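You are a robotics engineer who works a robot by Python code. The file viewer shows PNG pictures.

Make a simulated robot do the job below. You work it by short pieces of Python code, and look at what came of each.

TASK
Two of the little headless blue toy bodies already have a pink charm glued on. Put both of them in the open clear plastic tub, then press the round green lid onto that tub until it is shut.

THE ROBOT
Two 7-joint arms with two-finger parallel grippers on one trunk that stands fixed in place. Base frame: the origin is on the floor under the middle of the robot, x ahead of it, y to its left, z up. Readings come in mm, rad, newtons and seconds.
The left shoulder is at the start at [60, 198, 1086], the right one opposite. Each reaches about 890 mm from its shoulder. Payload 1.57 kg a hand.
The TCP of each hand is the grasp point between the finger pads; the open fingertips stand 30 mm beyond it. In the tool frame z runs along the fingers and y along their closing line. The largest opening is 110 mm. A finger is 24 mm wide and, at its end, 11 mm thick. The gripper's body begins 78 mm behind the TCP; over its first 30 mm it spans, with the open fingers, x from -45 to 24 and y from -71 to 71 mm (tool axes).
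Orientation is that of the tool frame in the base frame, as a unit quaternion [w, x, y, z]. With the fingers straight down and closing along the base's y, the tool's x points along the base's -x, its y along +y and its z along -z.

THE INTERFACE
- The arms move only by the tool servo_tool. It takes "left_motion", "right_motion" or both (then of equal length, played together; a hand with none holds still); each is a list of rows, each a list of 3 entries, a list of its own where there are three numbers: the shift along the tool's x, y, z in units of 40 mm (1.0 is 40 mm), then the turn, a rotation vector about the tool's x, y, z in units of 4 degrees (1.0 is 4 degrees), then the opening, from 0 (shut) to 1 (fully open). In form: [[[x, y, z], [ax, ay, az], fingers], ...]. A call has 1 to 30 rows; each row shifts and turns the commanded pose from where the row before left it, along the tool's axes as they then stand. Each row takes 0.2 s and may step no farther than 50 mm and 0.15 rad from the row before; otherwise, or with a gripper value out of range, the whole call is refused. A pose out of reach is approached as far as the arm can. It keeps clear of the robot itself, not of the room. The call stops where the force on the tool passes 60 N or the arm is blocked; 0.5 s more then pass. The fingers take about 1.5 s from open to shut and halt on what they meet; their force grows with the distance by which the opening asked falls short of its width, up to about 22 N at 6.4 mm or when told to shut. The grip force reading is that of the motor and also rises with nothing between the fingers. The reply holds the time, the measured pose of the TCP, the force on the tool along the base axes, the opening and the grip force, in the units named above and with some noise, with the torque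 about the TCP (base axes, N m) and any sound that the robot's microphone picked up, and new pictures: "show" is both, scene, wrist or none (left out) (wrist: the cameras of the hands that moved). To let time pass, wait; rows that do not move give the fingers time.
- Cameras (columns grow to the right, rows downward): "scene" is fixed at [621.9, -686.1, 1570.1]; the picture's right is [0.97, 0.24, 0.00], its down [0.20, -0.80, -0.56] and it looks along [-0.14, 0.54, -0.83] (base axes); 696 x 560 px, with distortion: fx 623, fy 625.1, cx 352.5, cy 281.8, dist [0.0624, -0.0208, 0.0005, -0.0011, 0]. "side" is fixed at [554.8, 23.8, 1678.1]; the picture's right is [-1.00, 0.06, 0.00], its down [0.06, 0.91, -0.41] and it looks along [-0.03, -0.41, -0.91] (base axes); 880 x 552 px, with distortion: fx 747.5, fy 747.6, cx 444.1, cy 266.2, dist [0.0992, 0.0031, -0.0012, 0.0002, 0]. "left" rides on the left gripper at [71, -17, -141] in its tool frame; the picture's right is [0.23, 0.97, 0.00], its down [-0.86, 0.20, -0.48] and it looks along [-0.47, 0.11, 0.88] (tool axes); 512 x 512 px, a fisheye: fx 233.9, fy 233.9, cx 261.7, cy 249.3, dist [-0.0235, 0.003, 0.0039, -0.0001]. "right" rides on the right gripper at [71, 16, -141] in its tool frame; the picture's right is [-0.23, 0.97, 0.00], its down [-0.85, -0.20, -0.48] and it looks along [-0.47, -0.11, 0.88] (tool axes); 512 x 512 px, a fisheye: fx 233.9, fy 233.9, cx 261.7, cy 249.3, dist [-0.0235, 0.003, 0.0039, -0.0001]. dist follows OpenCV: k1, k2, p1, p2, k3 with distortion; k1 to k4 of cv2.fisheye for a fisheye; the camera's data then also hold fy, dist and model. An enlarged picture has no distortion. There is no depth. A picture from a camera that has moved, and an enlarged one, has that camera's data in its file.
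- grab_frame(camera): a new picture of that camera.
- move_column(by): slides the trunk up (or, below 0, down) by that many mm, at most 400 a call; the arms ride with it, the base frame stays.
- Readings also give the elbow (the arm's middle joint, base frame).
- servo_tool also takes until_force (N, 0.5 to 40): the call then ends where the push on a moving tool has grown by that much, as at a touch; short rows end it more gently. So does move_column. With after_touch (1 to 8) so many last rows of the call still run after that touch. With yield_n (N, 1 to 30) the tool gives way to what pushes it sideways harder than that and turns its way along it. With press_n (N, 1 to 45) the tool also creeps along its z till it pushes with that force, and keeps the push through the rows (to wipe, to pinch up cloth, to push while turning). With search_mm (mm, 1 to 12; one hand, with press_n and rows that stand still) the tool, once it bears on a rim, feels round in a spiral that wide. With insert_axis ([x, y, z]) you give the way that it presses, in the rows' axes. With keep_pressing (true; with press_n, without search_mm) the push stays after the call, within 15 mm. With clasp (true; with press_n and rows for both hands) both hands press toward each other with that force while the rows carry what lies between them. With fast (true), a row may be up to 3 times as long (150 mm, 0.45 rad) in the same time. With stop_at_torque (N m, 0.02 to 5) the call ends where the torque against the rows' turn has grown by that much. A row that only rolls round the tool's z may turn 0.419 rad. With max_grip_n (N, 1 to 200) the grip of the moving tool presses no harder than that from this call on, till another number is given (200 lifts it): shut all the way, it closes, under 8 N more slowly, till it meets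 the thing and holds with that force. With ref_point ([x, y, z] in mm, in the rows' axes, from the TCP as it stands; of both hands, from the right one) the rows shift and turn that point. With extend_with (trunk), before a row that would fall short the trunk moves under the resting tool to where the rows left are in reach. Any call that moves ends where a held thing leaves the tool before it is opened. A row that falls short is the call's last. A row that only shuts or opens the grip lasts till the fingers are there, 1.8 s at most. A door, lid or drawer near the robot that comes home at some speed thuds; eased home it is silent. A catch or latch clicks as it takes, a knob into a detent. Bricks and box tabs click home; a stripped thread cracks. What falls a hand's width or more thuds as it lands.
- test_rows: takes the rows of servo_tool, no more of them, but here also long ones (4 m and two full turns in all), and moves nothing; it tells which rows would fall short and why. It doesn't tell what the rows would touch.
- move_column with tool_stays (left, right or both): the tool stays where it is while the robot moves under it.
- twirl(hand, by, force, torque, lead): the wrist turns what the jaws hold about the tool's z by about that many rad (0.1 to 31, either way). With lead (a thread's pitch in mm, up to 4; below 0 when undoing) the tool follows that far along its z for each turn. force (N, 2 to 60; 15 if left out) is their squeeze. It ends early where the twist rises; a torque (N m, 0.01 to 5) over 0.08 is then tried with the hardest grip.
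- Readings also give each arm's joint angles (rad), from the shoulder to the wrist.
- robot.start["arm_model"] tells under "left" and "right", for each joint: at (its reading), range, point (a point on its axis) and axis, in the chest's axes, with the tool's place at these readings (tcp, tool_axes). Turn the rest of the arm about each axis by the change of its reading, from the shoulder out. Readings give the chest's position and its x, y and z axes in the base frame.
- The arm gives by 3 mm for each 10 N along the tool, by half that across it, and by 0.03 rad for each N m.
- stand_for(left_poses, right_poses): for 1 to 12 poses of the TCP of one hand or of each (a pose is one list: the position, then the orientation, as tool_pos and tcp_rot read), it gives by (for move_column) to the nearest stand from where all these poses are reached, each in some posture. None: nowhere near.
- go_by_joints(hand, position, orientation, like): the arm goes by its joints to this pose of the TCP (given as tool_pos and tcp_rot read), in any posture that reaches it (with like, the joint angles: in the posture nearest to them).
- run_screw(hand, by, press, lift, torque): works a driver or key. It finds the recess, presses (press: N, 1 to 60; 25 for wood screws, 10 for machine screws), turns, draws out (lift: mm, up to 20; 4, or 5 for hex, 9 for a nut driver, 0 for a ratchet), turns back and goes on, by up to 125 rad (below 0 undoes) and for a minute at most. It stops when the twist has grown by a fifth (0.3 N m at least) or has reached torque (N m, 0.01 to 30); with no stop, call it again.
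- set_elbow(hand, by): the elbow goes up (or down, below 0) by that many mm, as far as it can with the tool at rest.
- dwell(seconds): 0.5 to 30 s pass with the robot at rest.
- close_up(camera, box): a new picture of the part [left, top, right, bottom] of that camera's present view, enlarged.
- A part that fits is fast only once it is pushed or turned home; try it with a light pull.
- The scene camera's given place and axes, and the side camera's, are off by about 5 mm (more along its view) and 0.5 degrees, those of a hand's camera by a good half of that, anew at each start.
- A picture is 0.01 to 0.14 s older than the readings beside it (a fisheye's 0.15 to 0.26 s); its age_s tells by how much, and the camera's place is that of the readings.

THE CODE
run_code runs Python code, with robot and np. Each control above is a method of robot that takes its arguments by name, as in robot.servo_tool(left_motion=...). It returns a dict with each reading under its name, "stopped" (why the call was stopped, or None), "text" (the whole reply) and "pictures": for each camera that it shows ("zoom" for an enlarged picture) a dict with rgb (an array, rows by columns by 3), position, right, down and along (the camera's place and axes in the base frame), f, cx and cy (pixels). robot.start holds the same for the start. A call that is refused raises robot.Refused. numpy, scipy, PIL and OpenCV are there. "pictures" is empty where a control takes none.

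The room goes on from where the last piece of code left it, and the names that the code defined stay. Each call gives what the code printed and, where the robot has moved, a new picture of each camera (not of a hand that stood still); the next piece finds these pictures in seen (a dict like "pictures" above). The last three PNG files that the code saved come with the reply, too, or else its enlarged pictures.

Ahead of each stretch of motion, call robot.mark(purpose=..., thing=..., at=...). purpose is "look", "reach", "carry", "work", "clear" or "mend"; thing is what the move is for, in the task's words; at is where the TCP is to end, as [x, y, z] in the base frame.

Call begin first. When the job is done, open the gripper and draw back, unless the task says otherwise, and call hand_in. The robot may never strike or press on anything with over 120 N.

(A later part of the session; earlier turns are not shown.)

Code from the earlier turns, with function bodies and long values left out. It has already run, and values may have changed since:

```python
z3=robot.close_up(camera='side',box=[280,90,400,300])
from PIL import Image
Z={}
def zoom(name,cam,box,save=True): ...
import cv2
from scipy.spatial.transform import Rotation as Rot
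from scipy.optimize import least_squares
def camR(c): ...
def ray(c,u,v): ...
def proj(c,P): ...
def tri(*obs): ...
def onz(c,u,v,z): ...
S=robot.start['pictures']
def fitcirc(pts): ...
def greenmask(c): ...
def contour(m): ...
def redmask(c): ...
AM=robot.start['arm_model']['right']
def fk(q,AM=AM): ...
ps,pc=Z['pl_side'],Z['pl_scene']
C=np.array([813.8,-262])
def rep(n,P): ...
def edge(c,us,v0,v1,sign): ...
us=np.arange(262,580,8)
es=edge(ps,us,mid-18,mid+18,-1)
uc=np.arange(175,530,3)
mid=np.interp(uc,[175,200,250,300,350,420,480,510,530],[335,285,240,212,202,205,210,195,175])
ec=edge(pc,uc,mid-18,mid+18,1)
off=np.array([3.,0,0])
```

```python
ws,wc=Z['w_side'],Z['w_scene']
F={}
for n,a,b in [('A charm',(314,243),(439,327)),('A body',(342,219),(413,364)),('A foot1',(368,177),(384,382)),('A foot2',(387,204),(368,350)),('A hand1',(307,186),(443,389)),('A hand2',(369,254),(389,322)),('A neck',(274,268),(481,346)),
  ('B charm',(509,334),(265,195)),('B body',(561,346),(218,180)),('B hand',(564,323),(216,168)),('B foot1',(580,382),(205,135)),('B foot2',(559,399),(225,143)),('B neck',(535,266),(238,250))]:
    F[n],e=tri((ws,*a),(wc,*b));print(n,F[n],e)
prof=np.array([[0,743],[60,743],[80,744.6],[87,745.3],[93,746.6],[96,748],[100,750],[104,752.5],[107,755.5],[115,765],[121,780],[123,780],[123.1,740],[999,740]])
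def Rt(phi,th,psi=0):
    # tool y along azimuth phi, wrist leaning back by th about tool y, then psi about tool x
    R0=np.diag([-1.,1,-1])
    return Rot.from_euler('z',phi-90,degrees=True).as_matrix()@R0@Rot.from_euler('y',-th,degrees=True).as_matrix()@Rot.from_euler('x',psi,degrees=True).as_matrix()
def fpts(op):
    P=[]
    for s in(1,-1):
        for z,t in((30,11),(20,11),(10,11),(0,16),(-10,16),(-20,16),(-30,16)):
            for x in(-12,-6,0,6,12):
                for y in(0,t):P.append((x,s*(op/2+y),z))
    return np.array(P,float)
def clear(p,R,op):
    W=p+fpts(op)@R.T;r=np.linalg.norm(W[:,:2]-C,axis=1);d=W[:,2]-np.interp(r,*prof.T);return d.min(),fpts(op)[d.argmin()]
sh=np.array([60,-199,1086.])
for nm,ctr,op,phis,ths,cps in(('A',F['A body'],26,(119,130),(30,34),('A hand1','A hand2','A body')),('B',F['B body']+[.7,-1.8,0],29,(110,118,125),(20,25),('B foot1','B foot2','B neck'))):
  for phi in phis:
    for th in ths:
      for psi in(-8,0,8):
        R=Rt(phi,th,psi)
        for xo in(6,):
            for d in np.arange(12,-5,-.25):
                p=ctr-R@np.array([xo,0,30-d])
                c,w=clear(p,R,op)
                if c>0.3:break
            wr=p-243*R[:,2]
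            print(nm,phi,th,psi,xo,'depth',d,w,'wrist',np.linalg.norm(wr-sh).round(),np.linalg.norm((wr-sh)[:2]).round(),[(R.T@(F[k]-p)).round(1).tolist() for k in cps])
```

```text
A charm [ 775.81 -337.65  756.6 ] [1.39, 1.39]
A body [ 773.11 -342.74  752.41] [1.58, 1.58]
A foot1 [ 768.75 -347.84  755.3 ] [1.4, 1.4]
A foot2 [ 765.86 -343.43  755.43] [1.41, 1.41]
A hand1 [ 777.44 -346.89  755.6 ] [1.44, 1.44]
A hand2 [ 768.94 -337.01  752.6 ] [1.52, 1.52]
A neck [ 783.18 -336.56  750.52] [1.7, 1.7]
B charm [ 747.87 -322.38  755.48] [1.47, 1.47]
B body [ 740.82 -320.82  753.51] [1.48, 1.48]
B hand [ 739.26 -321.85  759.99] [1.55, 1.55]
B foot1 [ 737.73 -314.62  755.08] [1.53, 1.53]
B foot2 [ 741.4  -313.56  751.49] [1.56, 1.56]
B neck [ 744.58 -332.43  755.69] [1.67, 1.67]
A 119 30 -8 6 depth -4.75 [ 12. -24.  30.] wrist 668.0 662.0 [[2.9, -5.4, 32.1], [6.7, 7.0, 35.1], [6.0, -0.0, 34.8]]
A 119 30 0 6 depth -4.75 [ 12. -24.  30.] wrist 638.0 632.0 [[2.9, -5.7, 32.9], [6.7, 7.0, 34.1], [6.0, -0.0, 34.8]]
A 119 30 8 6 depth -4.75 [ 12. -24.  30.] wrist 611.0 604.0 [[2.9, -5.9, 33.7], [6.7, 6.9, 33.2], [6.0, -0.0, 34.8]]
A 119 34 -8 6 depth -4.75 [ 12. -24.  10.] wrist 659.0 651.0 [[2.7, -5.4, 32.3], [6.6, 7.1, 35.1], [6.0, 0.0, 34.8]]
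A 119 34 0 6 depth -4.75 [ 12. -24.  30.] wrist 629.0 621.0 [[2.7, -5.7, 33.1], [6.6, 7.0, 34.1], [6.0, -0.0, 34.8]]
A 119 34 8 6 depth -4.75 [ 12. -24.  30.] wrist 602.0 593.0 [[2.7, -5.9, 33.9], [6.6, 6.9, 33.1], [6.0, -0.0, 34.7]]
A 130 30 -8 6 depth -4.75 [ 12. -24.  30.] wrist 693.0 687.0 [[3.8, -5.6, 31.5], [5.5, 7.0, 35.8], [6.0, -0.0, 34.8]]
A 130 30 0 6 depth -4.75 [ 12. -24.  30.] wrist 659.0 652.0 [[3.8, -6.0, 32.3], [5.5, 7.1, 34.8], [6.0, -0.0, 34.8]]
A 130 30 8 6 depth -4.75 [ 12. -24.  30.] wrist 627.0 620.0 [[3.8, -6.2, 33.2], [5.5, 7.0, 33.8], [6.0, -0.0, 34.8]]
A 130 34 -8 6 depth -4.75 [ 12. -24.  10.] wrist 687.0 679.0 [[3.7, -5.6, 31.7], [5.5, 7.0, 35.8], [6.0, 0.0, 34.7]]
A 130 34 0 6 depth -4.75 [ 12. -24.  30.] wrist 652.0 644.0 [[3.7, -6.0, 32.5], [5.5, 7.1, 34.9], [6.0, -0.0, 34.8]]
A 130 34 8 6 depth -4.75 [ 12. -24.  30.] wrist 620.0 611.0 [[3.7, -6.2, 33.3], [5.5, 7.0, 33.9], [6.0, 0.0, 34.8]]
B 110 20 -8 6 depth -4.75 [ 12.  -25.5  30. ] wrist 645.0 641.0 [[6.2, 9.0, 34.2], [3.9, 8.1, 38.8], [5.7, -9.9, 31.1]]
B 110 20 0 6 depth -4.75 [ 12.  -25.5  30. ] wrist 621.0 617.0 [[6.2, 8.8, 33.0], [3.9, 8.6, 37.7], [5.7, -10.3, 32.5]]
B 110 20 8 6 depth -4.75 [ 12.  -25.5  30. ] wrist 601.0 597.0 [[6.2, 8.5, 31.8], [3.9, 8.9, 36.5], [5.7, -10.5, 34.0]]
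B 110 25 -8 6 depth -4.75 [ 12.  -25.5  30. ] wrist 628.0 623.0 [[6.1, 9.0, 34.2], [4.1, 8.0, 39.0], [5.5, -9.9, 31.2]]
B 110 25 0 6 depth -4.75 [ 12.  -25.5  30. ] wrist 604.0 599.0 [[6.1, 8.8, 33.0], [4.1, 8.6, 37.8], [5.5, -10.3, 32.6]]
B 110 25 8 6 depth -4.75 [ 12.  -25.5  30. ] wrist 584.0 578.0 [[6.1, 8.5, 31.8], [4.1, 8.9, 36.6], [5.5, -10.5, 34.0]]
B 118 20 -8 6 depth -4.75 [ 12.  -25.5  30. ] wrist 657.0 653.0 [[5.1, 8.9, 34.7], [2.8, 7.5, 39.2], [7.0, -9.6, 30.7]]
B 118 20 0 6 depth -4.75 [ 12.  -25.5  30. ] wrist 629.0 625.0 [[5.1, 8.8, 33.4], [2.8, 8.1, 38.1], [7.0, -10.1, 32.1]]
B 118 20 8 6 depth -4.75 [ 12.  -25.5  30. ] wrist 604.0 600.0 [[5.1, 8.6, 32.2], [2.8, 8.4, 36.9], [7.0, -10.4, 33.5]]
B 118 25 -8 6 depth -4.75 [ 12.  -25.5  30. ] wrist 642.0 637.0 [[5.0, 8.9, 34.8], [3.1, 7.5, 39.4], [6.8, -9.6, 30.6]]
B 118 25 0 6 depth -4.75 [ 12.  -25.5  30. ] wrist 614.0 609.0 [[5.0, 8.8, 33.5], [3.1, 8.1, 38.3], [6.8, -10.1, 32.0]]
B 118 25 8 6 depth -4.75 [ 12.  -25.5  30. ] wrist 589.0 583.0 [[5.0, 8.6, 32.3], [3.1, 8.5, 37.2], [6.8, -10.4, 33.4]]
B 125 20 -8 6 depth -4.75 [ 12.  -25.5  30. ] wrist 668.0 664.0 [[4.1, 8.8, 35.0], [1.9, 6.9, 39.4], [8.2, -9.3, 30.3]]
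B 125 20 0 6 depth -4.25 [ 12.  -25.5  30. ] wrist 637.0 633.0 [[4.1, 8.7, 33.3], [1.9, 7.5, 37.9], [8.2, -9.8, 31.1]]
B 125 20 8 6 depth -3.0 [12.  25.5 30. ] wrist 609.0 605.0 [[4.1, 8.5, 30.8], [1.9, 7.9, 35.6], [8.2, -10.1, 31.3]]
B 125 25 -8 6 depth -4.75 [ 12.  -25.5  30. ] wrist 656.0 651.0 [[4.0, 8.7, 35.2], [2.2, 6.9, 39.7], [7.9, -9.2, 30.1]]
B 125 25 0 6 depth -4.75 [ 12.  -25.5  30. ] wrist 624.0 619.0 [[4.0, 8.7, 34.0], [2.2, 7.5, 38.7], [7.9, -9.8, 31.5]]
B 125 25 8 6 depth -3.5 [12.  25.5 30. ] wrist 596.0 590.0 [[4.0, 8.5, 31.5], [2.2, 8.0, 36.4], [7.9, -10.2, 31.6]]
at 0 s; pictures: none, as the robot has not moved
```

```python
def sph(c,r,n=120):
    i=np.arange(n)+.5;ph=np.arccos(1-2*i/n);t=np.pi*(1+5**.5)*i
    return np.array(c)+np.c_[np.cos(t)*np.sin(ph),np.sin(t)*np.sin(ph),np.cos(ph)]*r
def model(k,F):
    c=F[k+' body'];a=F[k+' neck']-c;a/=np.linalg.norm(a)
    s=F[k+' foot1']-F[k+' foot2'];s-=a*(s@a);s/=np.linalg.norm(s);f=np.cross(a,s)
    if f@(F[k+' charm']-c)<0:f=-f
    M=np.array([a,s,f])
    for n in F:
        if n.startswith(k):print(n,M@(F[n]-c))
    P=[sph([0,0,0],np.array([8,7,6.2]),300),sph([-6.7,2.7,2.2],2.8),sph([-6.7,-2.7,2.2],2.8),sph([0,6.6,2],2.3),sph([0,-6.6,2],2.3),sph([3.8,0,6],3)]
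    P.append(np.array([(x,y,z) for x in(7,10,12) for y in(-4,0,4) for z in(-3.5,0,3.5)]))
    return c+np.vstack(P)@M
MA,MB=model('A',F),model('B',F)
def search(M,c,phis,reach=642,gap=2.5):
    for phi in phis:
        best=None
        for th in range(-20,40,2):
            for psi in range(-30,32,2):
                R=Rt(phi,th,psi)
                if np.linalg.norm((c-270*R[:,2]-sh)[:2])>reach+10:continue
                y=(M-c)@R[:,1];op=y.max()-y.min()+2*gap;yo=(y.max()+y.min())/2
                fp=fpts(op)@R.T
                for xo in(-8,-4,0,4,8):
                    ds=np.arange(10,-6,-.25)
                    p=c+(R@np.array([-xo,yo,-30]))[None]+ds[:,None]*R[:,2]
                    W=p[:,None]+fp[None];r=np.linalg.norm(W[...,:2]-C,axis=2);cl=(W[...,2]-np.interp(r,*prof.T)).min(1)
                    i=np.argmax(cl>0)
                    if cl[i]<=0 or np.linalg.norm((p[i]-243*R[:,2]-sh)[:2])>reach:continue
                    if best is None or ds[i]>best[0]:best=(ds[i],th,psi,xo,round(op,1),(R.T@(M[y.argmax()]-p[i])).round(1),(R.T@(M[y.argmin()]-p[i])).round(1))
        print(phi,best)
print('A');search(MA,F['A body'],range(0,181,10))
print('B');search(MB,F['B body'],range(0,181,10))
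```

```text
A charm [ 4.24 -3.02  4.86]
A body [0. 0. 0.]
A foot1 [-6.76  2.03  1.88]
A foot2 [-6.94 -3.24  1.88]
A hand1 [0.99 5.74 3.5 ]
A hand2 [-0.59 -7.07 -0.04]
A neck [11.97 -0.    0.  ]
B charm [ 3.95 -3.68  5.19]
B body [0. 0. 0.]
B hand [1.63 5.6  3.38]
B foot1 [-6.47  2.62  1.31]
B foot2 [-6.98 -2.6   1.31]
B neck [12.4  0.   0. ]
A
0 None
10 None
20 None
30 None
40 None
50 (np.float64(-5.75), 36, 14, 8, np.float64(27.6), array([11.3, 11.3, 36.8]), array([  5.4, -11.3,  34.9]))
60 (np.float64(-3.5), 38, 24, 8, np.float64(28.2), array([ 9.8, 11.6, 33.5]), array([  6.6, -11.6,  33.5]))
70 (np.float64(-3.5), 30, 24, 8, np.float64(28.3), array([ 7.3, 11.7, 34.8]), array([  8. , -11.7,  33.4]))
80 (np.float64(-3.0), 24, 24, 8, np.float64(27.7), array([ 4.9, 11.3, 35.3]), array([  9.1, -11.3,  31.9]))
90 (np.float64(-2.75), 20, 22, 8, np.float64(26.1), array([ 2.7, 10.6, 36.2]), array([ 10.8, -10.6,  30.7]))
100 (np.float64(-1.75), 16, 20, 8, np.float64(23.9), array([ 0.8,  9.4, 36.1]), array([11.9, -9.4, 29.7]))
110 (np.float64(-0.5), 14, 18, 8, np.float64(22.1), array([-0.7,  8.6, 35.8]), array([ 5.8, -8.6, 31. ]))
120 (np.float64(0.75), 14, 16, 8, np.float64(22.2), array([ 7.2,  8.6, 25.6]), array([ 7.3, -8.6, 29.1]))
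130 (np.float64(1.75), 18, 12, 8, np.float64(22.4), array([ 5.9,  8.7, 25. ]), array([ 8. , -8.7, 27.7]))
140 (np.float64(2.25), 30, 8, 8, np.float64(22.2), array([ 5.2,  8.6, 26.1]), array([ 8.9, -8.6, 25.8]))
150 (np.float64(0.0), 30, 12, 8, np.float64(21.5), array([ 3.9,  8.2, 28.6]), array([ 9.7, -8.2, 28.6]))
160 (np.float64(-4.0), 6, 18, 8, np.float64(22.9), array([11.2,  9. , 28.4]), array([ 0.7, -9. , 36.7]))
170 None
180 None
B
0 None
10 None
20 None
30 None
40 None
50 None
60 (np.float64(-5.75), 32, 28, 8, np.float64(23.9), array([10.7,  9.5, 32.3]), array([ 2.4, -9.5, 42. ]))
70 (np.float64(-4.75), 26, 30, 8, np.float64(25.7), array([10. , 10.3, 31.4]), array([  4.3, -10.3,  40.4]))
80 (np.float64(-3.5), 18, 28, 8, np.float64(27.2), array([ 8. , 11.1, 31.2]), array([  6.5, -11.1,  37.9]))
90 (np.float64(-2.0), 12, 24, 8, np.float64(27.9), array([ 7. , 11.4, 30.4]), array([  8.9, -11.4,  34.9]))
100 (np.float64(-0.5), 8, 18, 8, np.float64(27.6), array([ 6.1, 11.3, 29.7]), array([ 11.3, -11.3,  31.7]))
110 (np.float64(1.0), 8, 14, 8, np.float64(26.8), array([ 4.4, 10.9, 29.3]), array([  7.9, -10.9,  24.5]))
120 (np.float64(1.75), 12, 6, 8, np.float64(27.4), array([ 6.9, 11.2, 25.4]), array([  4.9, -11.2,  28.2]))
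130 (np.float64(2.25), 20, 0, 8, np.float64(27.6), array([ 5. , 11.3, 26.7]), array([  6.9, -11.3,  26.1]))
140 (np.float64(-1.75), 28, 0, 8, np.float64(27.0), array([ 4.2, 11. , 31.2]), array([  8.7, -11. ,  29.2]))
150 None
160 None
170 None
180 None
at 0 s; pictures: none, as the robot has not moved
```

```python
def enh(c,name,lo=None):
    g=c['rgb'][...,0].astype(np.float32);g=cv2.GaussianBlur(g,(0,0),1.2)
    h=g/cv2.GaussianBlur(g,(0,0),40);o=np.clip((h-.7)/.55*255,0,255).astype(np.uint8)
    Image.fromarray(o).save(name)
enh(ws,'e1.png');enh(wc,'e2.png')
zoom('ft','scene',[125,160,175,215])
```

```text
at 0 s; pictures: e1.png, e2.png, ft.png
```

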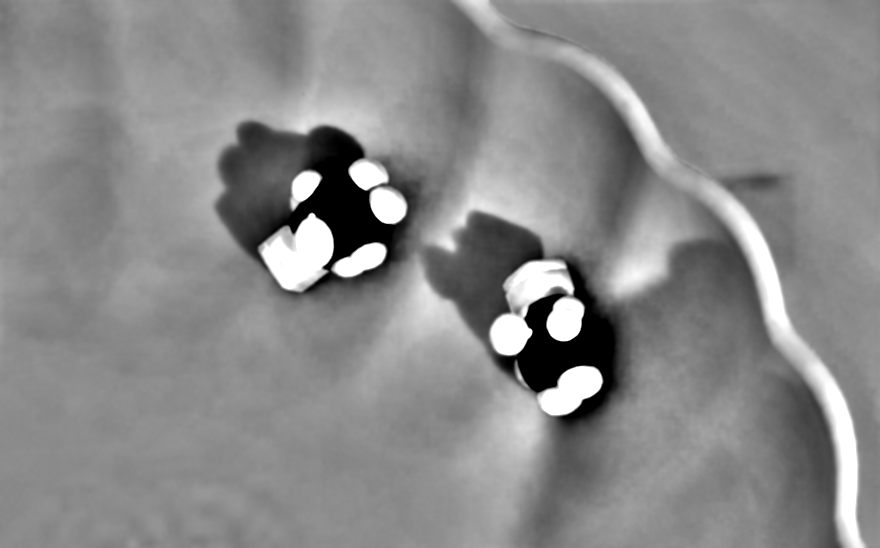

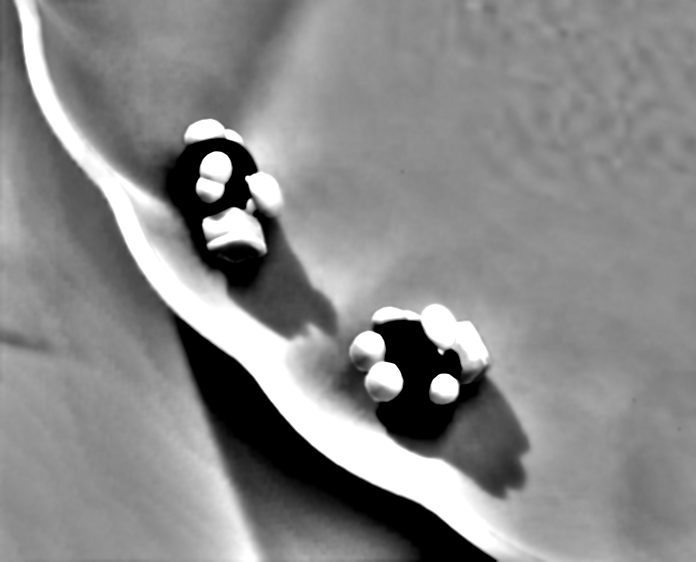

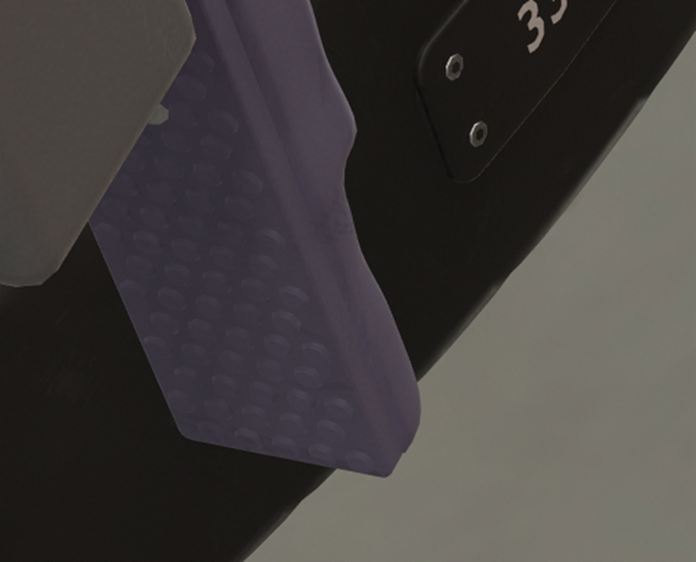

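```python
for a,b in [((245,122),(503,498)),((237,144),(508,488)),((226,188),(519,458)),((215,207),(529,448)),((305,133),(443,457)),((422,250),(335,335)),((456,251),(308,322)),((472,211),(288,338)),((450,299),(314,289))]:
    rep('sh',tri((ws,*a),(wc,*b)))
for a,b in [((515,34),(255,362)),((672,168),(187,303)),((780,332),(108,182)),((780,332),(187,303)),((672,168),(255,362)),((515,34),(425,495))]:
    rep('notch',tri((ws,*a),(wc,*b)))
def pose(r,h='right'):
    q=r[h+'_tcp_rot'];return np.array(r[h+'_tool_pos'],float),Rot.from_quat([q[1],q[2],q[3],q[0]]).as_matrix()
p,R=pose(robot.start)
print(proj(Z['ft'],[p+R@[x,55,30] for x in(12,-12)]))
print(proj(Z['fr_side'],[p+R@[x,y,30] for x in(12,-12) for y in(-55,55,66)]))
print(proj(Z['f1'],[p+R@[x,y,30] for x in(12,-12) for y in(-55,-66)]))
print(proj(Z['f2'],[p+R@[x,y,30] for x in(12,-12) for y in(55,66)]))
p,R=pose(robot.start,'left')
print(proj(Z['fl_scene'],[p+R@[x,y,30] for x in(12,-12) for y in(55,-55,-66)]))
for k in('ft','fr_side','f1','f2','fl_scene'):print(k,Z[k]['f'],Z[k]['position'])
```

```text
sh [ 788.44 -359.61  750.33] [1.78, 1.78] r 100.9
sh [ 789.7  -357.05  748.34] [1.54, 1.54] r 98.1
sh [ 791.44 -351.1   746.26] [1.45, 1.45] r 91.9
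sh [ 793.11 -348.68  745.13] [1.37, 1.37] r 89.1
sh [ 778.86 -356.35  752.67] [1.55, 1.55] r 100.6
sh [ 762.18 -339.02  747.76] [1.29, 1.29] r 92.7
sh [ 757.47 -338.28  748.45] [1.63, 1.63] r 94.8
sh [ 754.41 -342.99  751.83] [1.43, 1.43] r 100.4
sh [ 758.39 -331.77  746.26] [1.43, 1.43] r 89.1
notch [ 744.59 -359.09  778.25] [2.56, 2.56] r 119.2
notch [ 731.04 -345.    759.19] [8.01, 8.01] r 117.2
notch [ 717.87 -323.32  747.31] [8.61, 8.61] r 113.9
notch [ 728.29 -331.59  726.24] [15.44, 15.44] r 110.3
notch [ 738.01 -348.72  750.78] [13.36, 13.36] r 115.2
notch [ 761.21 -367.41  760.85] [15.29, 15.29] r 117.8
[[138.71 383.47]
 [349.74 426.07]]
[[328.79 149.38]
 [404.85 461.96]
 [413.   495.45]
 [251.48 153.66]
 [322.62 466.76]
 [330.24 500.3 ]]
[[360.96 110.74]
 [312.84 121.46]
 [400.53 205.27]
 [354.92 214.81]]
[[ 24.59 153.08]
 [ 73.52 142.18]
 [ 33.75 247.68]
 [ 79.71 238.07]]
[[329.52 211.18]
 [234.34 455.19]
 [224.05 481.56]
 [408.92 223.78]
 [319.16 469.7 ]
 [309.45 496.28]]
ft 6421.6 [ 621.9 -686.1 1570.1]
fr_side 2444.2 [ 554.8   23.8 1678.1]
f1 864.1 [ 218.9 -342.1 1228.6]
f2 759.2 [ 218.9 -342.1 1228.6]
fl_scene 2981.3 [ 621.9 -686.1 1570.1]
at 0 s; pictures: none, as the robot has not moved
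```

```python
from scipy.spatial.transform import Slerp
from scipy.interpolate import CubicSpline, PchipInterpolator
def quat(R):
    q=Rot.from_matrix(R).as_quat();return [q[3],q[0],q[1],q[2]]
def rows_from(p0,R0,poses):
    rows=[];p,R=p0,R0
    for p1,R1,o in poses:
        rows.append([(R.T@(p1-p)/40).tolist(),(np.degrees(Rot.from_matrix(R.T@R1).as_rotvec())/4).tolist(),float(np.clip(o/110,0,1))]);p,R=p1,R1
    return rows
def bez(ctrl,t):
    P=np.array(ctrl,float)
    while len(P)>1:P=P[:-1]*(1-t)+P[1:]*t
    return P[0]
def path(ctrl,R0,R1,o0,o1,n,ra=(0,1),oa=(0,1)):
    tt=np.linspace(0,1,400);PP=np.array([bez(ctrl,t) for t in tt]);s=np.r_[0,np.cumsum(np.linalg.norm(np.diff(PP,axis=0),axis=1))]+tt*1e-9;s/=s[-1]
    sl=Slerp([0,1],Rot.from_matrix([R0,R1]));out=[]
    for i in range(1,n+1):
        u=i/n;u=.3*u+.7*(3*u*u-2*u**3)
        a=np.clip((u-ra[0])/(ra[1]-ra[0]),0,1);b=np.clip((u-oa[0])/(oa[1]-oa[0]),0,1)
        out.append((bez(ctrl,np.interp(u,s,tt)),sl(a).as_matrix(),o0+(o1-o0)*b))
    return out
def show(r):
    print(r['stopped'],'|',{k[6:]:r[k] for k in r if k.startswith('right_')},r.get('chest position'))
RA=Rt(136,25,10)
cA=F['A body']+[-4,3,3]
gA=cA-RA@[7,0,28]
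preA=gA-RA[:,2]*45
print(gA,preA,np.linalg.norm(gA-243*RA[:,2]-sh),np.linalg.norm((gA-243*RA[:,2]-sh)[:2]))
print(robot.stand_for(right_poses=[list(gA)+quat(RA),list(preA)+quat(RA)])['text'])
p0,R0=pose(robot.start)
pp=path([p0,p0+[200,0,-60],preA-RA[:,2]*110,preA],R0,RA,110,25,18,oa=(0,.7))
rows=rows_from(p0,R0,pp+[(gA,RA,25)])
print(max(np.linalg.norm(r[0]) for r in rows)*40)
print(robot.test_rows(right_motion=rows)['text'])
```

```text
[ 761.93 -340.18  783.36] [ 743.29 -348.22  823.53] 634.8381290822899 629.0200165670329
by: None
45.000000000000036
every row is in reach
at 0 s; pictures: scene, side
```

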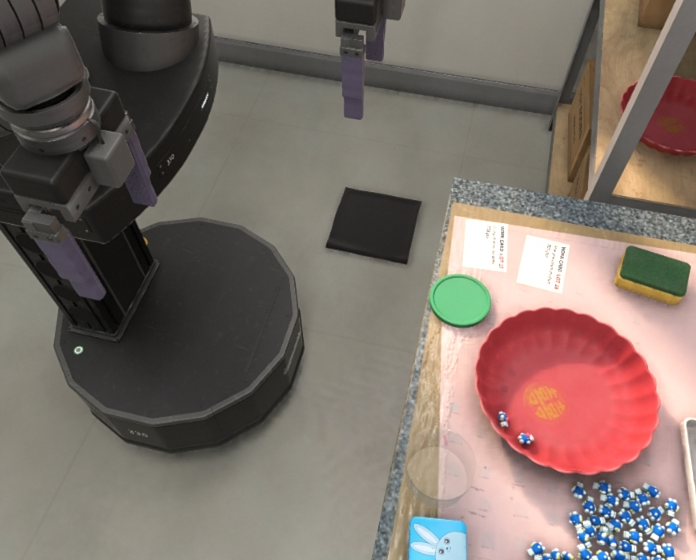

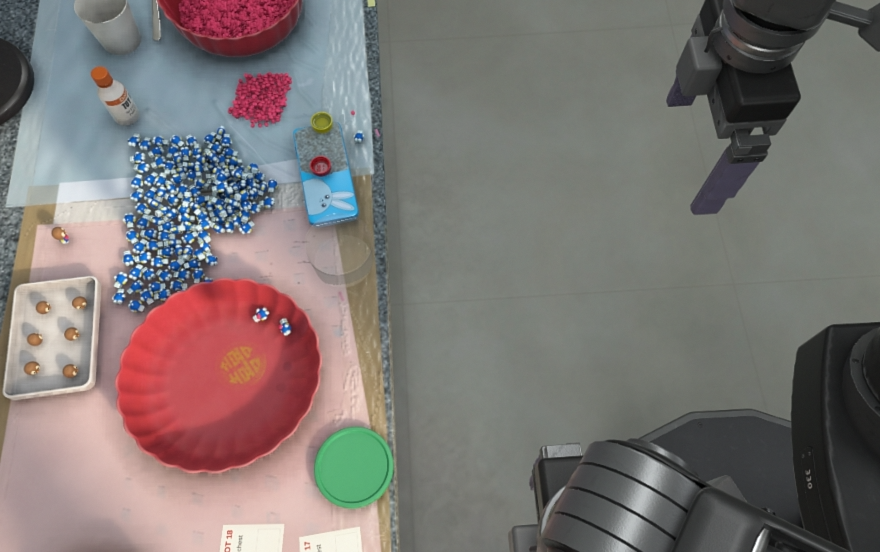

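```python
robot.mark(purpose='reach',thing='first blue toy body with pink charm',at=gA.tolist())
r=robot.servo_tool(right_motion=rows_from(p0,R0,pp),show='none');show(r)
cmd=(preA.copy(),RA.copy())
p,R=pose(r);print(p-preA,np.degrees(Rot.from_matrix(R@RA.T).as_rotvec()))
st1=r
zoom('a_side','side',[225,260,345,350]);zoom('a_scene','scene',[465,375,565,465]);zoom('a_hand','right',[205,150,325,270])
```

```text
None | {'tool_pos': [742.3, -348.5, 824.7], 'tcp_rot': [0.232, -0.361, 0.903, 0.005], 'wrist_force': [0.2, 0.2, -0.2], 'moment': [0.01, -0.01, 0.04], 'opening': 24.7, 'finger_force': 0.0, 'joint angles': [0.606, 1.157, 0.672, 0.883, -0.785, 0.831, -0.841], 'elbow': [313.2, -369.7, 1128.6]} [1.9, -1.3, 1086.3]
[-0.99 -0.28  1.17] [-0.04 -0.06 -0.21]
at 4 s; pictures: scene, right, side, a_side.png, a_scene.png, a_hand.png
```

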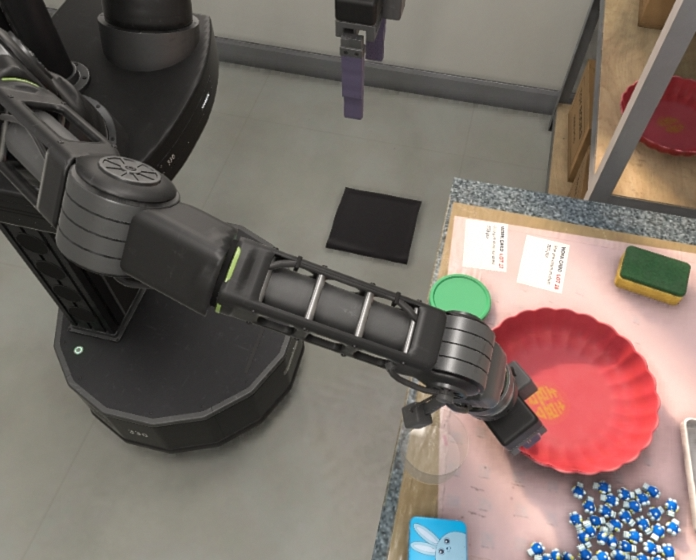

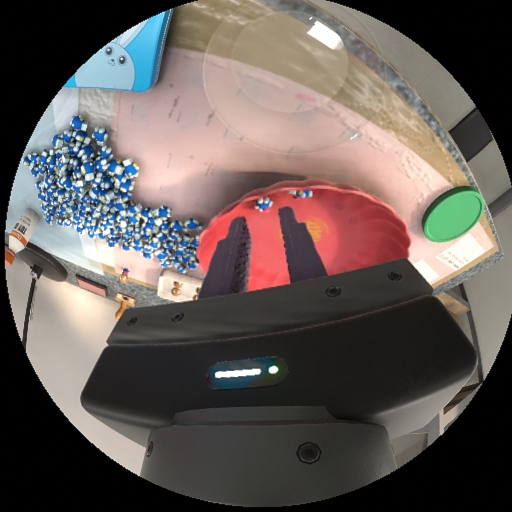

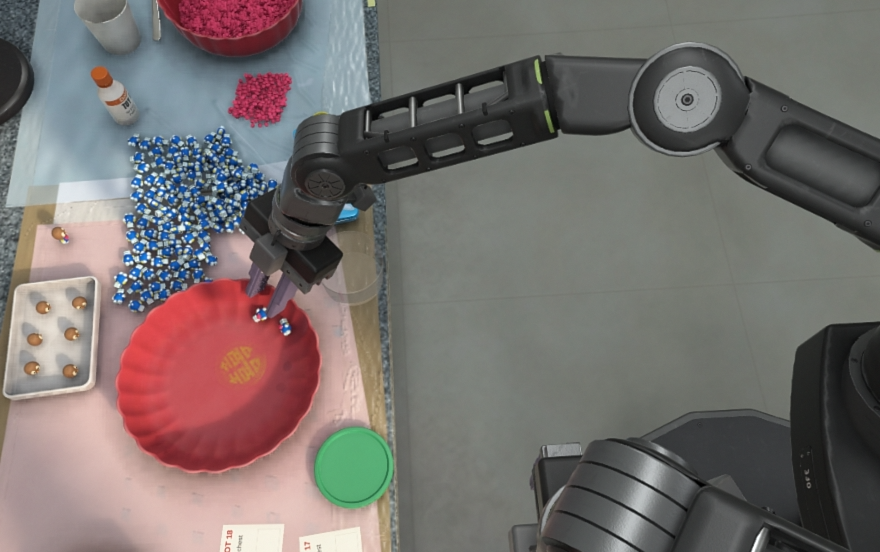

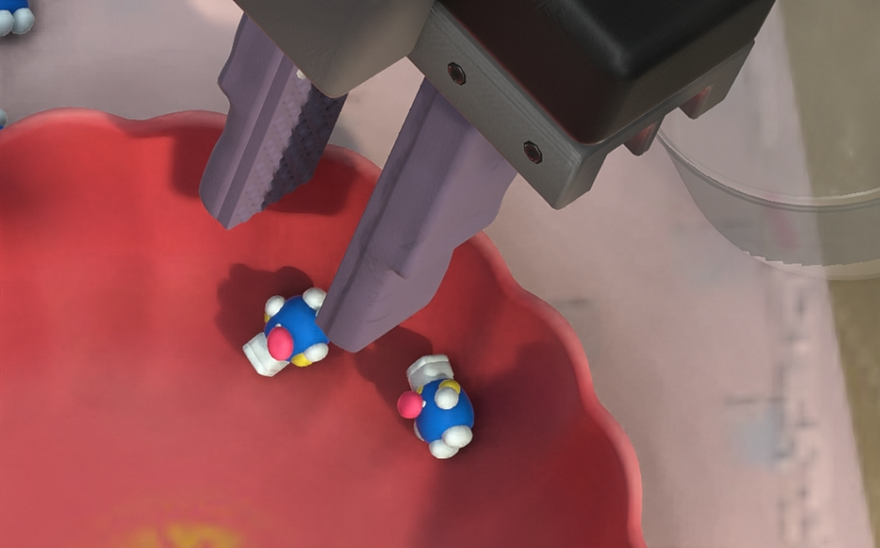

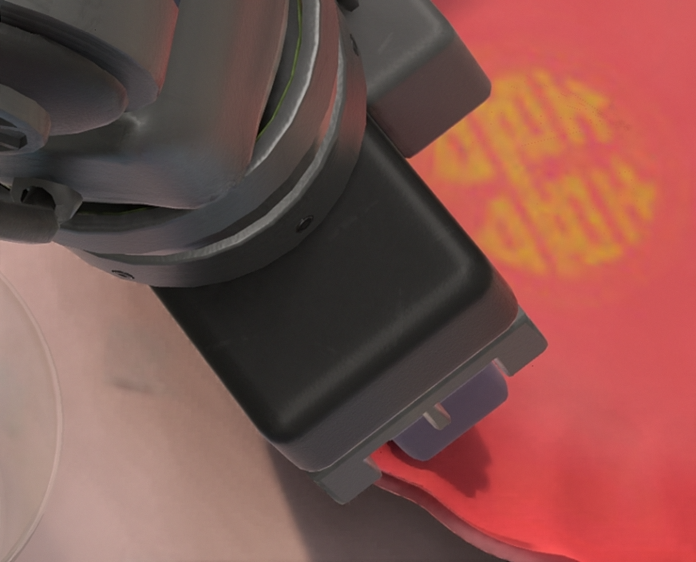

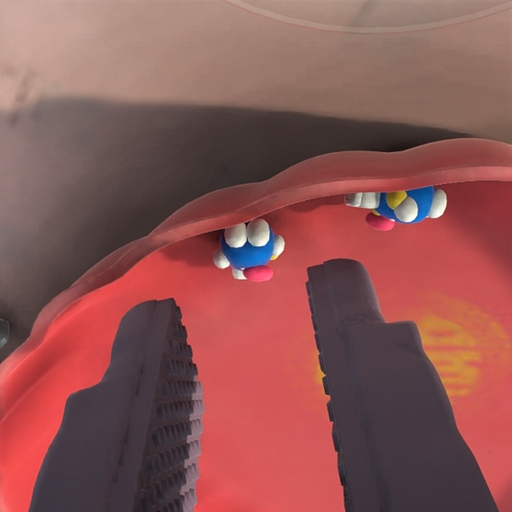

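```python
print(r['text'])
print([ (q[0]+q[1][:,2]*30).round().tolist() for q in pp[8:]])
zoom('tub_side2','side',[295,210,400,320]);zoom('tub_scene2','scene',[390,410,485,510]);zoom('tub_hand','right',[195,0,385,170])
```

```text
clock: 4.1
left_tool_pos: [462.3, -8.2, 1048.3]
left_tcp_rot: [-0.001, 0.001, 1.0, 0.001]
left_wrist_force: [0.2, 0.2, 0.2]
left_moment: [0.02, -0.01, -0.03]
left_opening: 109.9
left_finger_force: 0.0
left_joint angles: [-0.798, 0.48, -0.276, 1.627, -0.183, 1.239, 0.616]
left_elbow: [186.0, 176.3, 1363.0]
right_tool_pos: [742.3, -348.5, 824.7]
right_tcp_rot: [0.232, -0.361, 0.903, 0.005]
right_wrist_force: [0.2, 0.2, -0.2]
right_moment: [0.01, -0.01, 0.04]
right_opening: 24.7
right_finger_force: 0.0
right_joint angles: [0.606, 1.157, 0.672, 0.883, -0.785, 0.831, -0.841]
right_elbow: [313.2, -369.7, 1128.6]
right joints allow a turn about the tool's z of: [4.189, -2.269]
trunk travel left (down, up): [-534.0, 56.0]
chest position: [1.9, -1.3, 1086.3]
chest axes: [[1.0, 0.0, -0.0022], [0.0, 1.0, 0.001], [0.0022, -0.001, 1.0]]
[[546.0, -360.0, 961.0], [582.0, -359.0, 942.0], [617.0, -359.0, 922.0], [649.0, -357.0, 902.0], [678.0, -356.0, 881.0], [704.0, -354.0, 860.0], [724.0, -351.0, 841.0], [740.0, -348.0, 822.0], [750.0, -345.0, 807.0], [756.0, -343.0, 797.0]]
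at 4 s; pictures: tub_side2.png, tub_scene2.png, tub_hand.png
```

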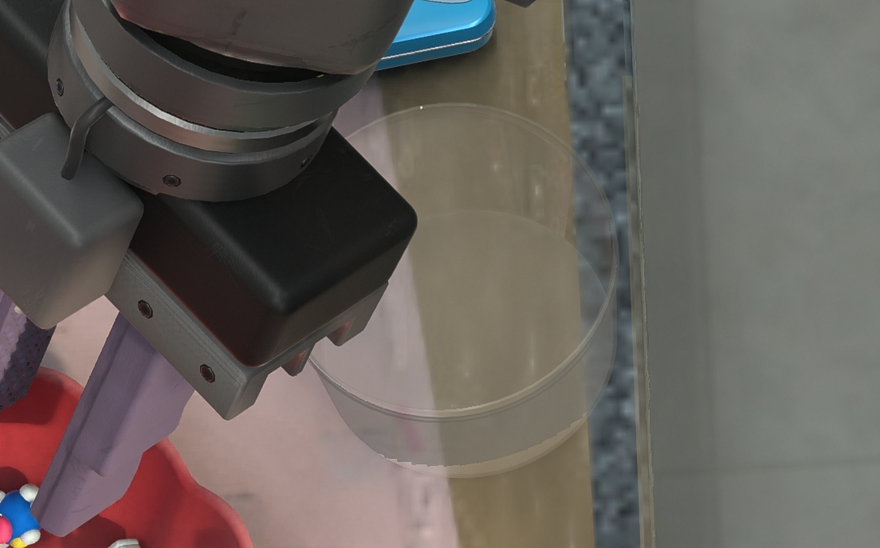

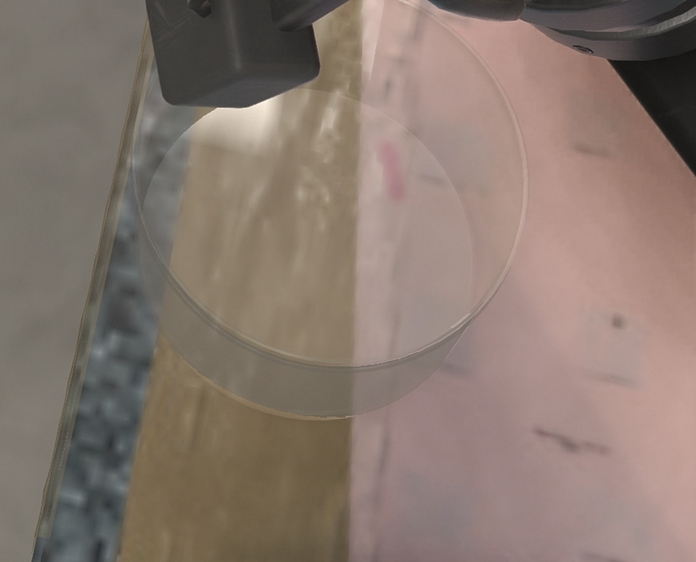

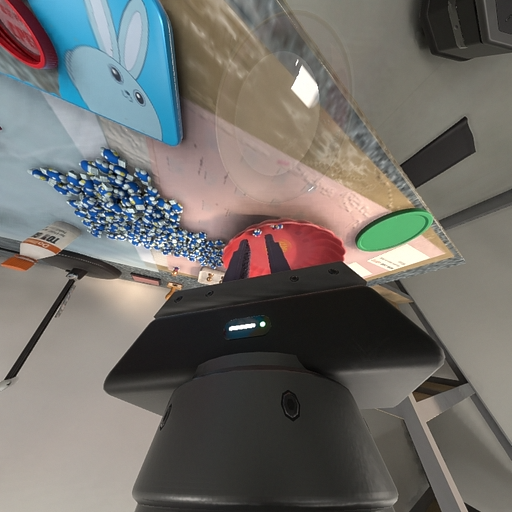

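```python
p0,R0=pose(robot.start);p1,R1=pose(st1)
for (p,R,c) in((p0,R0,S['right']),(p0,R0,Z['f1']),(p1,R1,seen['right']),(p1,R1,Z['a_hand']),(p1,R1,Z['tub_hand'])):
    print(R.T@(c['position']-p),(camR(c)@R).round(4).tolist(),c['f'],c['cx'],c['cy'])
H1=seen['right']
print(proj(Z['a_side'],[p1+R1@[x,y,30] for x in(12,-12) for y in(-12.35,12.35)]))
print(proj(Z['a_hand'],[p1+R1@[x,y,30] for x in(12,-12) for y in(-12.35,12.35)]))
print({k:proj(Z['a_hand'],F[k])[0].round().tolist() for k in F})
zoom('a_hand2','right',[225,180,320,275]);zoom('lid_hand','right',[415,180,495,250]);zoom('tub_hand2','right',[215,85,345,175])
```

```text
[  72.36   17.7  -139.31] [[-0.2275, 0.9738, -0.0022], [-0.8531, -0.2004, -0.4818], [-0.4696, -0.1077, 0.8763]] 233.9 261.7 249.3
[  72.36   17.7  -139.31] [[-0.2275, 0.9738, -0.0022], [-0.8531, -0.2004, -0.4818], [-0.4696, -0.1077, 0.8763]] 864.1 629.9 183.4
[  71.23   16.43 -140.68] [[-0.2277, 0.9738, -0.0009], [-0.8552, -0.2005, -0.4779], [-0.4656, -0.108, 0.8784]] 233.9 261.7 249.3
[  71.23   16.43 -140.68] [[-0.2277, 0.9738, -0.0009], [-0.8552, -0.2005, -0.4779], [-0.4656, -0.108, 0.8784]] 909.1 240.9 427.0
[  71.23   16.43 -140.68] [[-0.2277, 0.9738, -0.0009], [-0.8552, -0.2005, -0.4779], [-0.4656, -0.108, 0.8784]] 119.4 255.8 255.8
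[[334.52 173.8 ]
 [413.38 257.01]
 [247.63 228.77]
 [327.52 313.61]]
[[166.94 300.47]
 [288.7  273.27]
 [197.14 405.14]
 [312.14 381.02]]
{'A charm': [228.0, 268.0], 'A body': [217.0, 241.0], 'A foot1': [206.0, 230.0], 'A foot2': [228.0, 230.0], 'A hand1': [193.0, 255.0], 'A hand2': [245.0, 241.0], 'A neck': [220.0, 270.0], 'B charm': [344.0, 218.0], 'B body': [367.0, 195.0], 'B hand': [368.0, 208.0], 'B foot1': [397.0, 202.0], 'B foot2': [391.0, 204.0], 'B neck': [315.0, 191.0]}
at 4 s; pictures: a_hand2.png, lid_hand.png, tub_hand2.png
```

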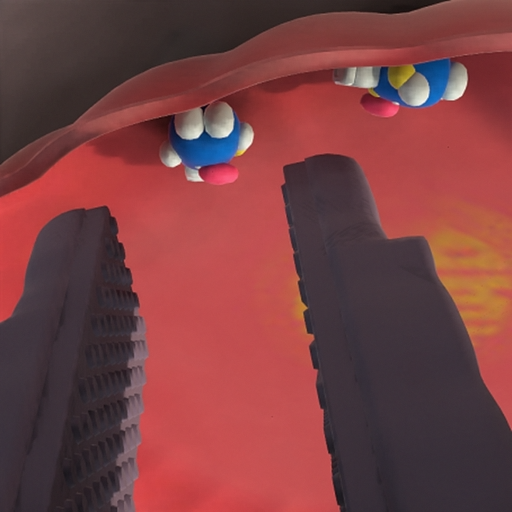

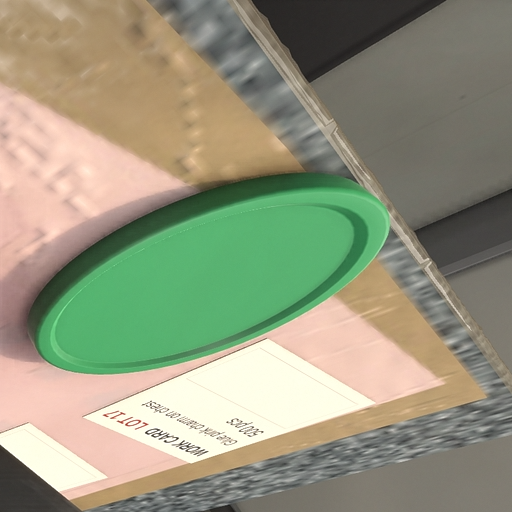

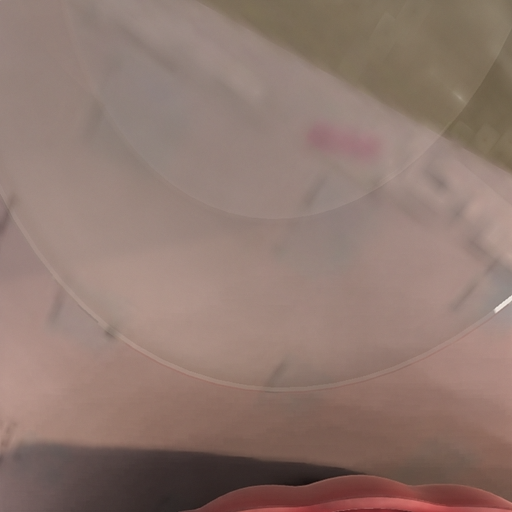

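```python
g=robot.grab_frame(camera='right');print(g.keys())
L=[robot.grab_frame(camera='right')['pictures']['right'] for i in range(6)]
print(np.array([c['position'] for c in L]), H1['position'])
print(np.array([c['along'] for c in L])*1000)
Pm=np.array([71,16,-141.]);
print(preA+RA@Pm, p1+R1@Pm)
print((camR(H1)@RA).round(4).tolist(),(camR(S['right'])@np.diag([-1,1,-1])).round(4).tolist())
```

```text
dict_keys(['stopped', 'text', 'taken', 'pictures'])
[[ 628.1 -407.5  917.5]
 [ 628.1 -407.5  917.5]
 [ 628.1 -407.5  917.5]
 [ 628.1 -407.5  917.5]
 [ 628.1 -407.5  917.5]
 [ 628.1 -407.5  917.5]] [ 628.1 -407.5  917.5]
[[ 729.8  377.9 -569.8]
 [ 729.8  377.9 -569.8]
 [ 729.8  377.9 -569.8]
 [ 729.8  377.9 -569.8]
 [ 729.8  377.9 -569.8]
 [ 729.8  377.9 -569.8]]
[ 629.7  -407.93  916.85] [ 628.39 -407.72  917.95]
[[-0.2304, 0.9731, 0.0017], [-0.8548, -0.2017, -0.4782], [-0.465, -0.1116, 0.8783]] [[-0.2275, 0.9738, -0.0013], [-0.855, -0.2004, -0.4784], [-0.4661, -0.1077, 0.8782]]
at 4 s; pictures: none, as the robot has not moved
```

```python
Z['bun_side']=z3['pictures']['zoom']
zoom('cards_side','side',[210,470,370,552]);zoom('bun_scene','scene',[400,505,475,560]);zoom('bun_hand','right',[85,35,150,100])
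```

```text
at 4 s; pictures: cards_side.png, bun_scene.png, bun_hand.png
```

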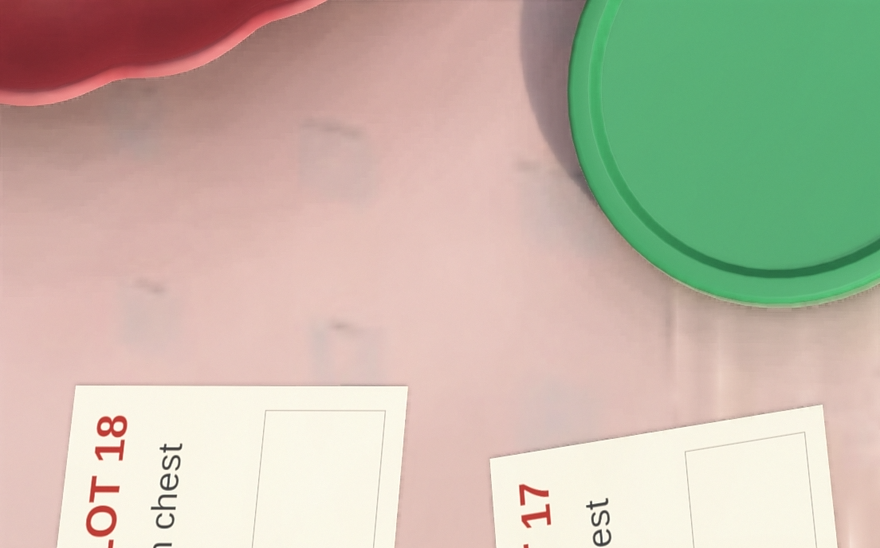

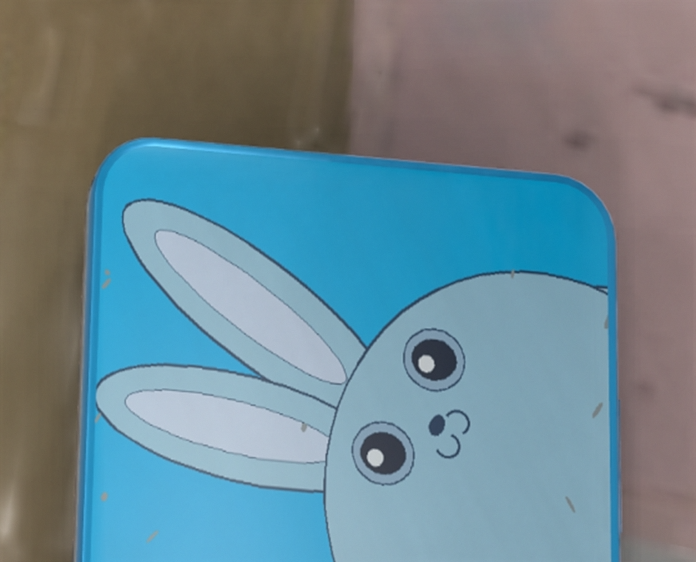

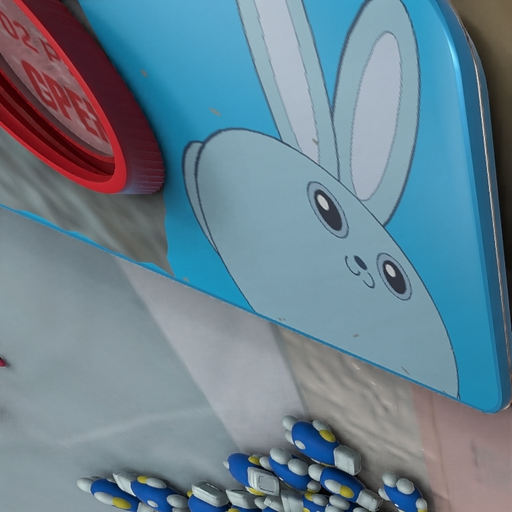

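```python
RM=Rot.from_matrix(np.array([[-0.2276,0.9738,0],[-0.8549,-0.1998,-0.4788],[-0.4662,-0.109,0.8779]])).as_matrix()
def tool_from_cam(c):
    R=Rot.from_matrix(camR(c).T@RM).as_matrix();return c['position']-R@Pm,R
def avgpose(*ps):
    return np.mean([a[0] for a in ps],0),Rot.from_matrix([a[1] for a in ps]).mean().as_matrix()
ST={'r0':avgpose(pose(robot.start),tool_from_cam(S['right'])),'l0':(np.array([463.,-8.1,1048]),np.diag([-1.,1,-1])),'r1':avgpose(pose(st1),tool_from_cam(H1))}
who={}
for k in Z:
    who[k]='side' if abs(Z[k]['position'][0]-554.8)<.2 else 'scene' if abs(Z[k]['position'][0]-621.9)<.2 else ('r0' if k in('f1','f2') else 'r1')
# (zoom, station, sx, sy, opening, uv)
TO=[('ft','r0',1,1,110,(183,437)),('ft','r0',-1,1,110,(390,477)),('fr_side','r0',1,-1,110,(322,145)),('fr_side','r0',-1,-1,110,(246,150)),
('f1','r0',1,-1,110,(371,104)),('f1','r0',-1,-1,110,(407,197)),('f2','r0',1,1,110,(48,143)),('f2','r0',-1,1,110,(55,237)),
('fl_scene','l0',1,1,110,(351,226)),('fl_scene','l0',-1,1,110,(431,239)),
('a_hand','r1',1,-1,24.7,(174,298)),('a_hand','r1',1,1,24.7,(307,267)),('a_hand2','r1',1,-1,24.7,(108,206)),('a_hand2','r1',1,1,24.7,(283,166)),
('a_side','r1',-1,-1,24.7,(229,229)),('a_side','r1',-1,1,24.7,(315,321)),('a_side','r1',1,-1,24.7,(313,177))]
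PO={'A charm':[('w_side',314,243),('w_scene',439,327),('a_hand2',219,174)],'A body':[('w_side',342,219),('w_scene',413,364),('a_hand2',205,141)],
'A foot1':[('w_side',368,177),('w_scene',384,382),('a_hand2',190,122)],'A foot2':[('w_side',387,204),('w_scene',368,350),('a_hand2',219,119)],
'A hand1':[('w_side',307,186),('w_scene',443,389),('a_hand2',171,153)],'A hand2':[('w_side',369,254),('w_scene',389,322),('a_hand2',243,137)],'A neck':[('w_side',274,268),('w_scene',481,346)],
'B charm':[('w_side',509,334),('w_scene',265,195),('a_hand2',380,104)],'B body':[('w_side',561,346),('w_scene',218,180)],'B hand':[('w_side',564,323),('w_scene',216,168),('a_hand2',414,90)],
'B foot1':[('w_side',580,382),('w_scene',205,135),('a_hand2',453,81)],'B foot2':[('w_side',559,399),('w_scene',225,143)],'B neck':[('w_side',535,266),('w_scene',238,250)],
'c1':[('cards',41,343),('cards_side',823,405),('lid_hand',268,339)],'c2':[('cards',277,373),('cards_side',490,459),('lid_hand',83,416)],'c3':[('cards',331,427),('cards_side',408,386),('lid_hand',29,423)],'c4':[('cards',571,489),('cards_side',76,385)],
'c5':[('cards',59,88),('lid_hand',376,403)],'c6':[('cards',283,114),('lid_hand',193,464)],'c7':[('cards',386,173),('lid_hand',107,483)],
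'dot':[('tub_side',157,469),('tub_scene',618,280),('tub_hand2',109,332)],
'e1':[('bun_scene',434,360),('bun_hand',394,276),('bun_side',396.5,300)],'e2':[('bun_scene',383,453),('bun_hand',328,209),('bun_side',405,279)]}
def unpack(x):
    d={'scene':x[0:6],'side':x[6:12],'m':x[12:18],'fd':x[18],'fw':x[19]}
    for i,k in enumerate(ST):d[k]=x[20+6*i:26+6*i]
    return d
def rv(v):return Rot.from_rotvec(np.radians(v)).as_matrix()
def stp(k,d):return ST[k][0]+d[k][:3],rv(d[k][3:])@ST[k][1]
def fix(c,w,d,tp=None):
    c=dict(c)
    if w in('scene','side'):pos=c['position']+d[w][:3];M=camR(c)@rv(d[w][3:]).T
    else:
        p,R=tp if tp is not None else stp(w,d);pos=p+R@(Pm+d['m'][:3]);M=RM@rv(d['m'][3:]).T@R.T
    c['position']=pos;c['right'],c['down'],c['along']=M;return c
def res(x,verb=False):
    d=unpack(x);cs={k:fix(Z[k],who[k],d) for k in who};o=[]
    o+=list(d['scene']/[4,4,4,.35,.35,.35])+list(d['side']/[4,4,4,.35,.35,.35])+list(d['m']/[2,2,2,.2,.2,.2])+[(d['fd']-1)/.5,(d['fw']-12)/.3]
    for k in ST:o+=list(d[k]/[.6,.6,.6,.15,.15,.15])
    for z,s,sx,sy,op,uv in TO:
        p,R=stp(s,d);P=p+R@[sx*d['fw'],sy*(op/2+d['fd']),30];c=cs[z]
        e=(proj(c,P)[0]-uv)*((P-c['position'])@c['along'])/c['f'];o+=list(e/.35)
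        if verb:print(z,e)
    pts={}
    for n,ob in PO.items():
        P,_=tri(*[(cs[z],u,v) for z,u,v in ob]);pts[n]=P
        for z,u,v in ob:
            a,b=ray(cs[z],u,v);o+=list(np.cross(P-a,b)/.3)
        if verb:print(n,P,_)
    zz=np.array([pts[k][2] for k in('c1','c2','c3','c4','c5','c6','c7','dot')]);o+=list((zz-zz.mean())/.4)
    return pts if verb else np.array(o)
sol=least_squares(res,np.r_[np.zeros(18),1,12,np.zeros(6*len(ST))]);D=unpack(sol.x);print(sol.cost,D)
G=res(sol.x,True)
p1c,R1c=stp('r1',D)
for k in G:
    if k[0]=='A':print(k,R1c.T@(G[k]-p1c))
```

```text
69.04389670305514 {'scene': array([-4.32,  5.92,  0.61, -0.03,  0.19,  0.06]), 'side': array([ 0.47,  0.94, -3.47, -0.12,  0.17, -0.15]), 'm': array([-2.41, -2.67,  1.28, -0.22,  0.53,  0.08]), 'fd': np.float64(1.0424104297524792), 'fw': np.float64(11.706687362063127), 'r0': array([-0.19, -0.55, -0.11, -0.05,  0.01, -0.  ]), 'l0': array([ 0.22,  0.  , -0.02, -0.  ,  0.  , -0.01]), 'r1': array([ 0.05,  0.39,  0.19, -0.04,  0.37, -0.09])}
ft [ 0.07 -0.15]
ft [-0.04 -0.02]
fr_side [-0.14  0.17]
fr_side [ 0.07 -0.1 ]
f1 [ 0.12 -0.01]
f1 [0.62 0.21]
f2 [-0.22 -0.04]
f2 [0.05 0.01]
fl_scene [0.28 0.12]
fl_scene [-0.36 -0.14]
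a_hand [-0.1  -0.14]
a_hand [0.04 0.02]
a_hand2 [-0.15 -0.17]
a_hand2 [ 0.04 -0.13]
a_side [-0.28 -0.04]
a_side [-0.08 -0.02]
a_side [ 0.02 -0.44]
A charm [ 768.49 -334.98  763.89] [0.12, 0.05, 0.11]
A body [ 765.74 -339.88  760.28] [0.14, 0.38, 0.37]
A foot1 [ 761.48 -345.03  762.66] [0.11, 0.1, 0.16]
A foot2 [ 758.66 -340.77  762.36] [0.2, 0.17, 0.22]
A hand1 [ 770.09 -344.13  762.52] [0.23, 0.15, 0.28]
A hand2 [ 761.65 -334.31  760.06] [0.06, 0.14, 0.17]
A neck [ 775.79 -333.96  757.94] [0.24, 0.24]
B charm [ 740.83 -319.86  762.78] [0.14, 0.01, 0.14]
B body [ 733.9  -318.36  760.92] [0.07, 0.07]
B hand [ 732.39 -319.39  767.21] [0.02, 0.06, 0.06]
B foot1 [ 730.85 -312.25  762.23] [0.1, 0.13, 0.13]
B foot2 [ 734.47 -311.17  758.94] [0.0, 0.0]
B neck [ 737.62 -329.85  763.03] [0.14, 0.14]
c1 [644.49 -72.14 748.74] [0.19, 0.17, 0.04]
c2 [714.05 -65.83 747.68] [0.49, 0.32, 0.51]
c3 [731.57 -81.6  748.15] [0.37, 0.19, 0.29]
c4 [801.23 -86.54 748.74] [0.02, 0.02]
c5 [635.53  27.6  748.  ] [0.02, 0.02]
c6 [704.89  34.16 747.96] [0.22, 0.22]
c7 [738.62  14.94 751.61] [0.63, 0.63]
dot [ 721.16 -386.27  748.85] [0.09, 0.12, 0.17]
e1 [ 684.92 -492.34  767.9 ] [0.19, 0.17, 0.03]
e2 [ 680.44 -505.11  767.72] [0.21, 0.23, 0.22]
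A charm [ 0.18  1.73 67.42]
A body [ 6.62  0.46 68.67]
A foot1 [11.68 -0.94 63.88]
A foot2 [10.83  4.12 63.74]
A hand1 [ 5.69 -5.88 67.7 ]
A hand2 [ 5.69  7.29 68.16]
A neck [-2.63 -1.38 75.91]
at 4 s; pictures: none, as the robot has not moved
```

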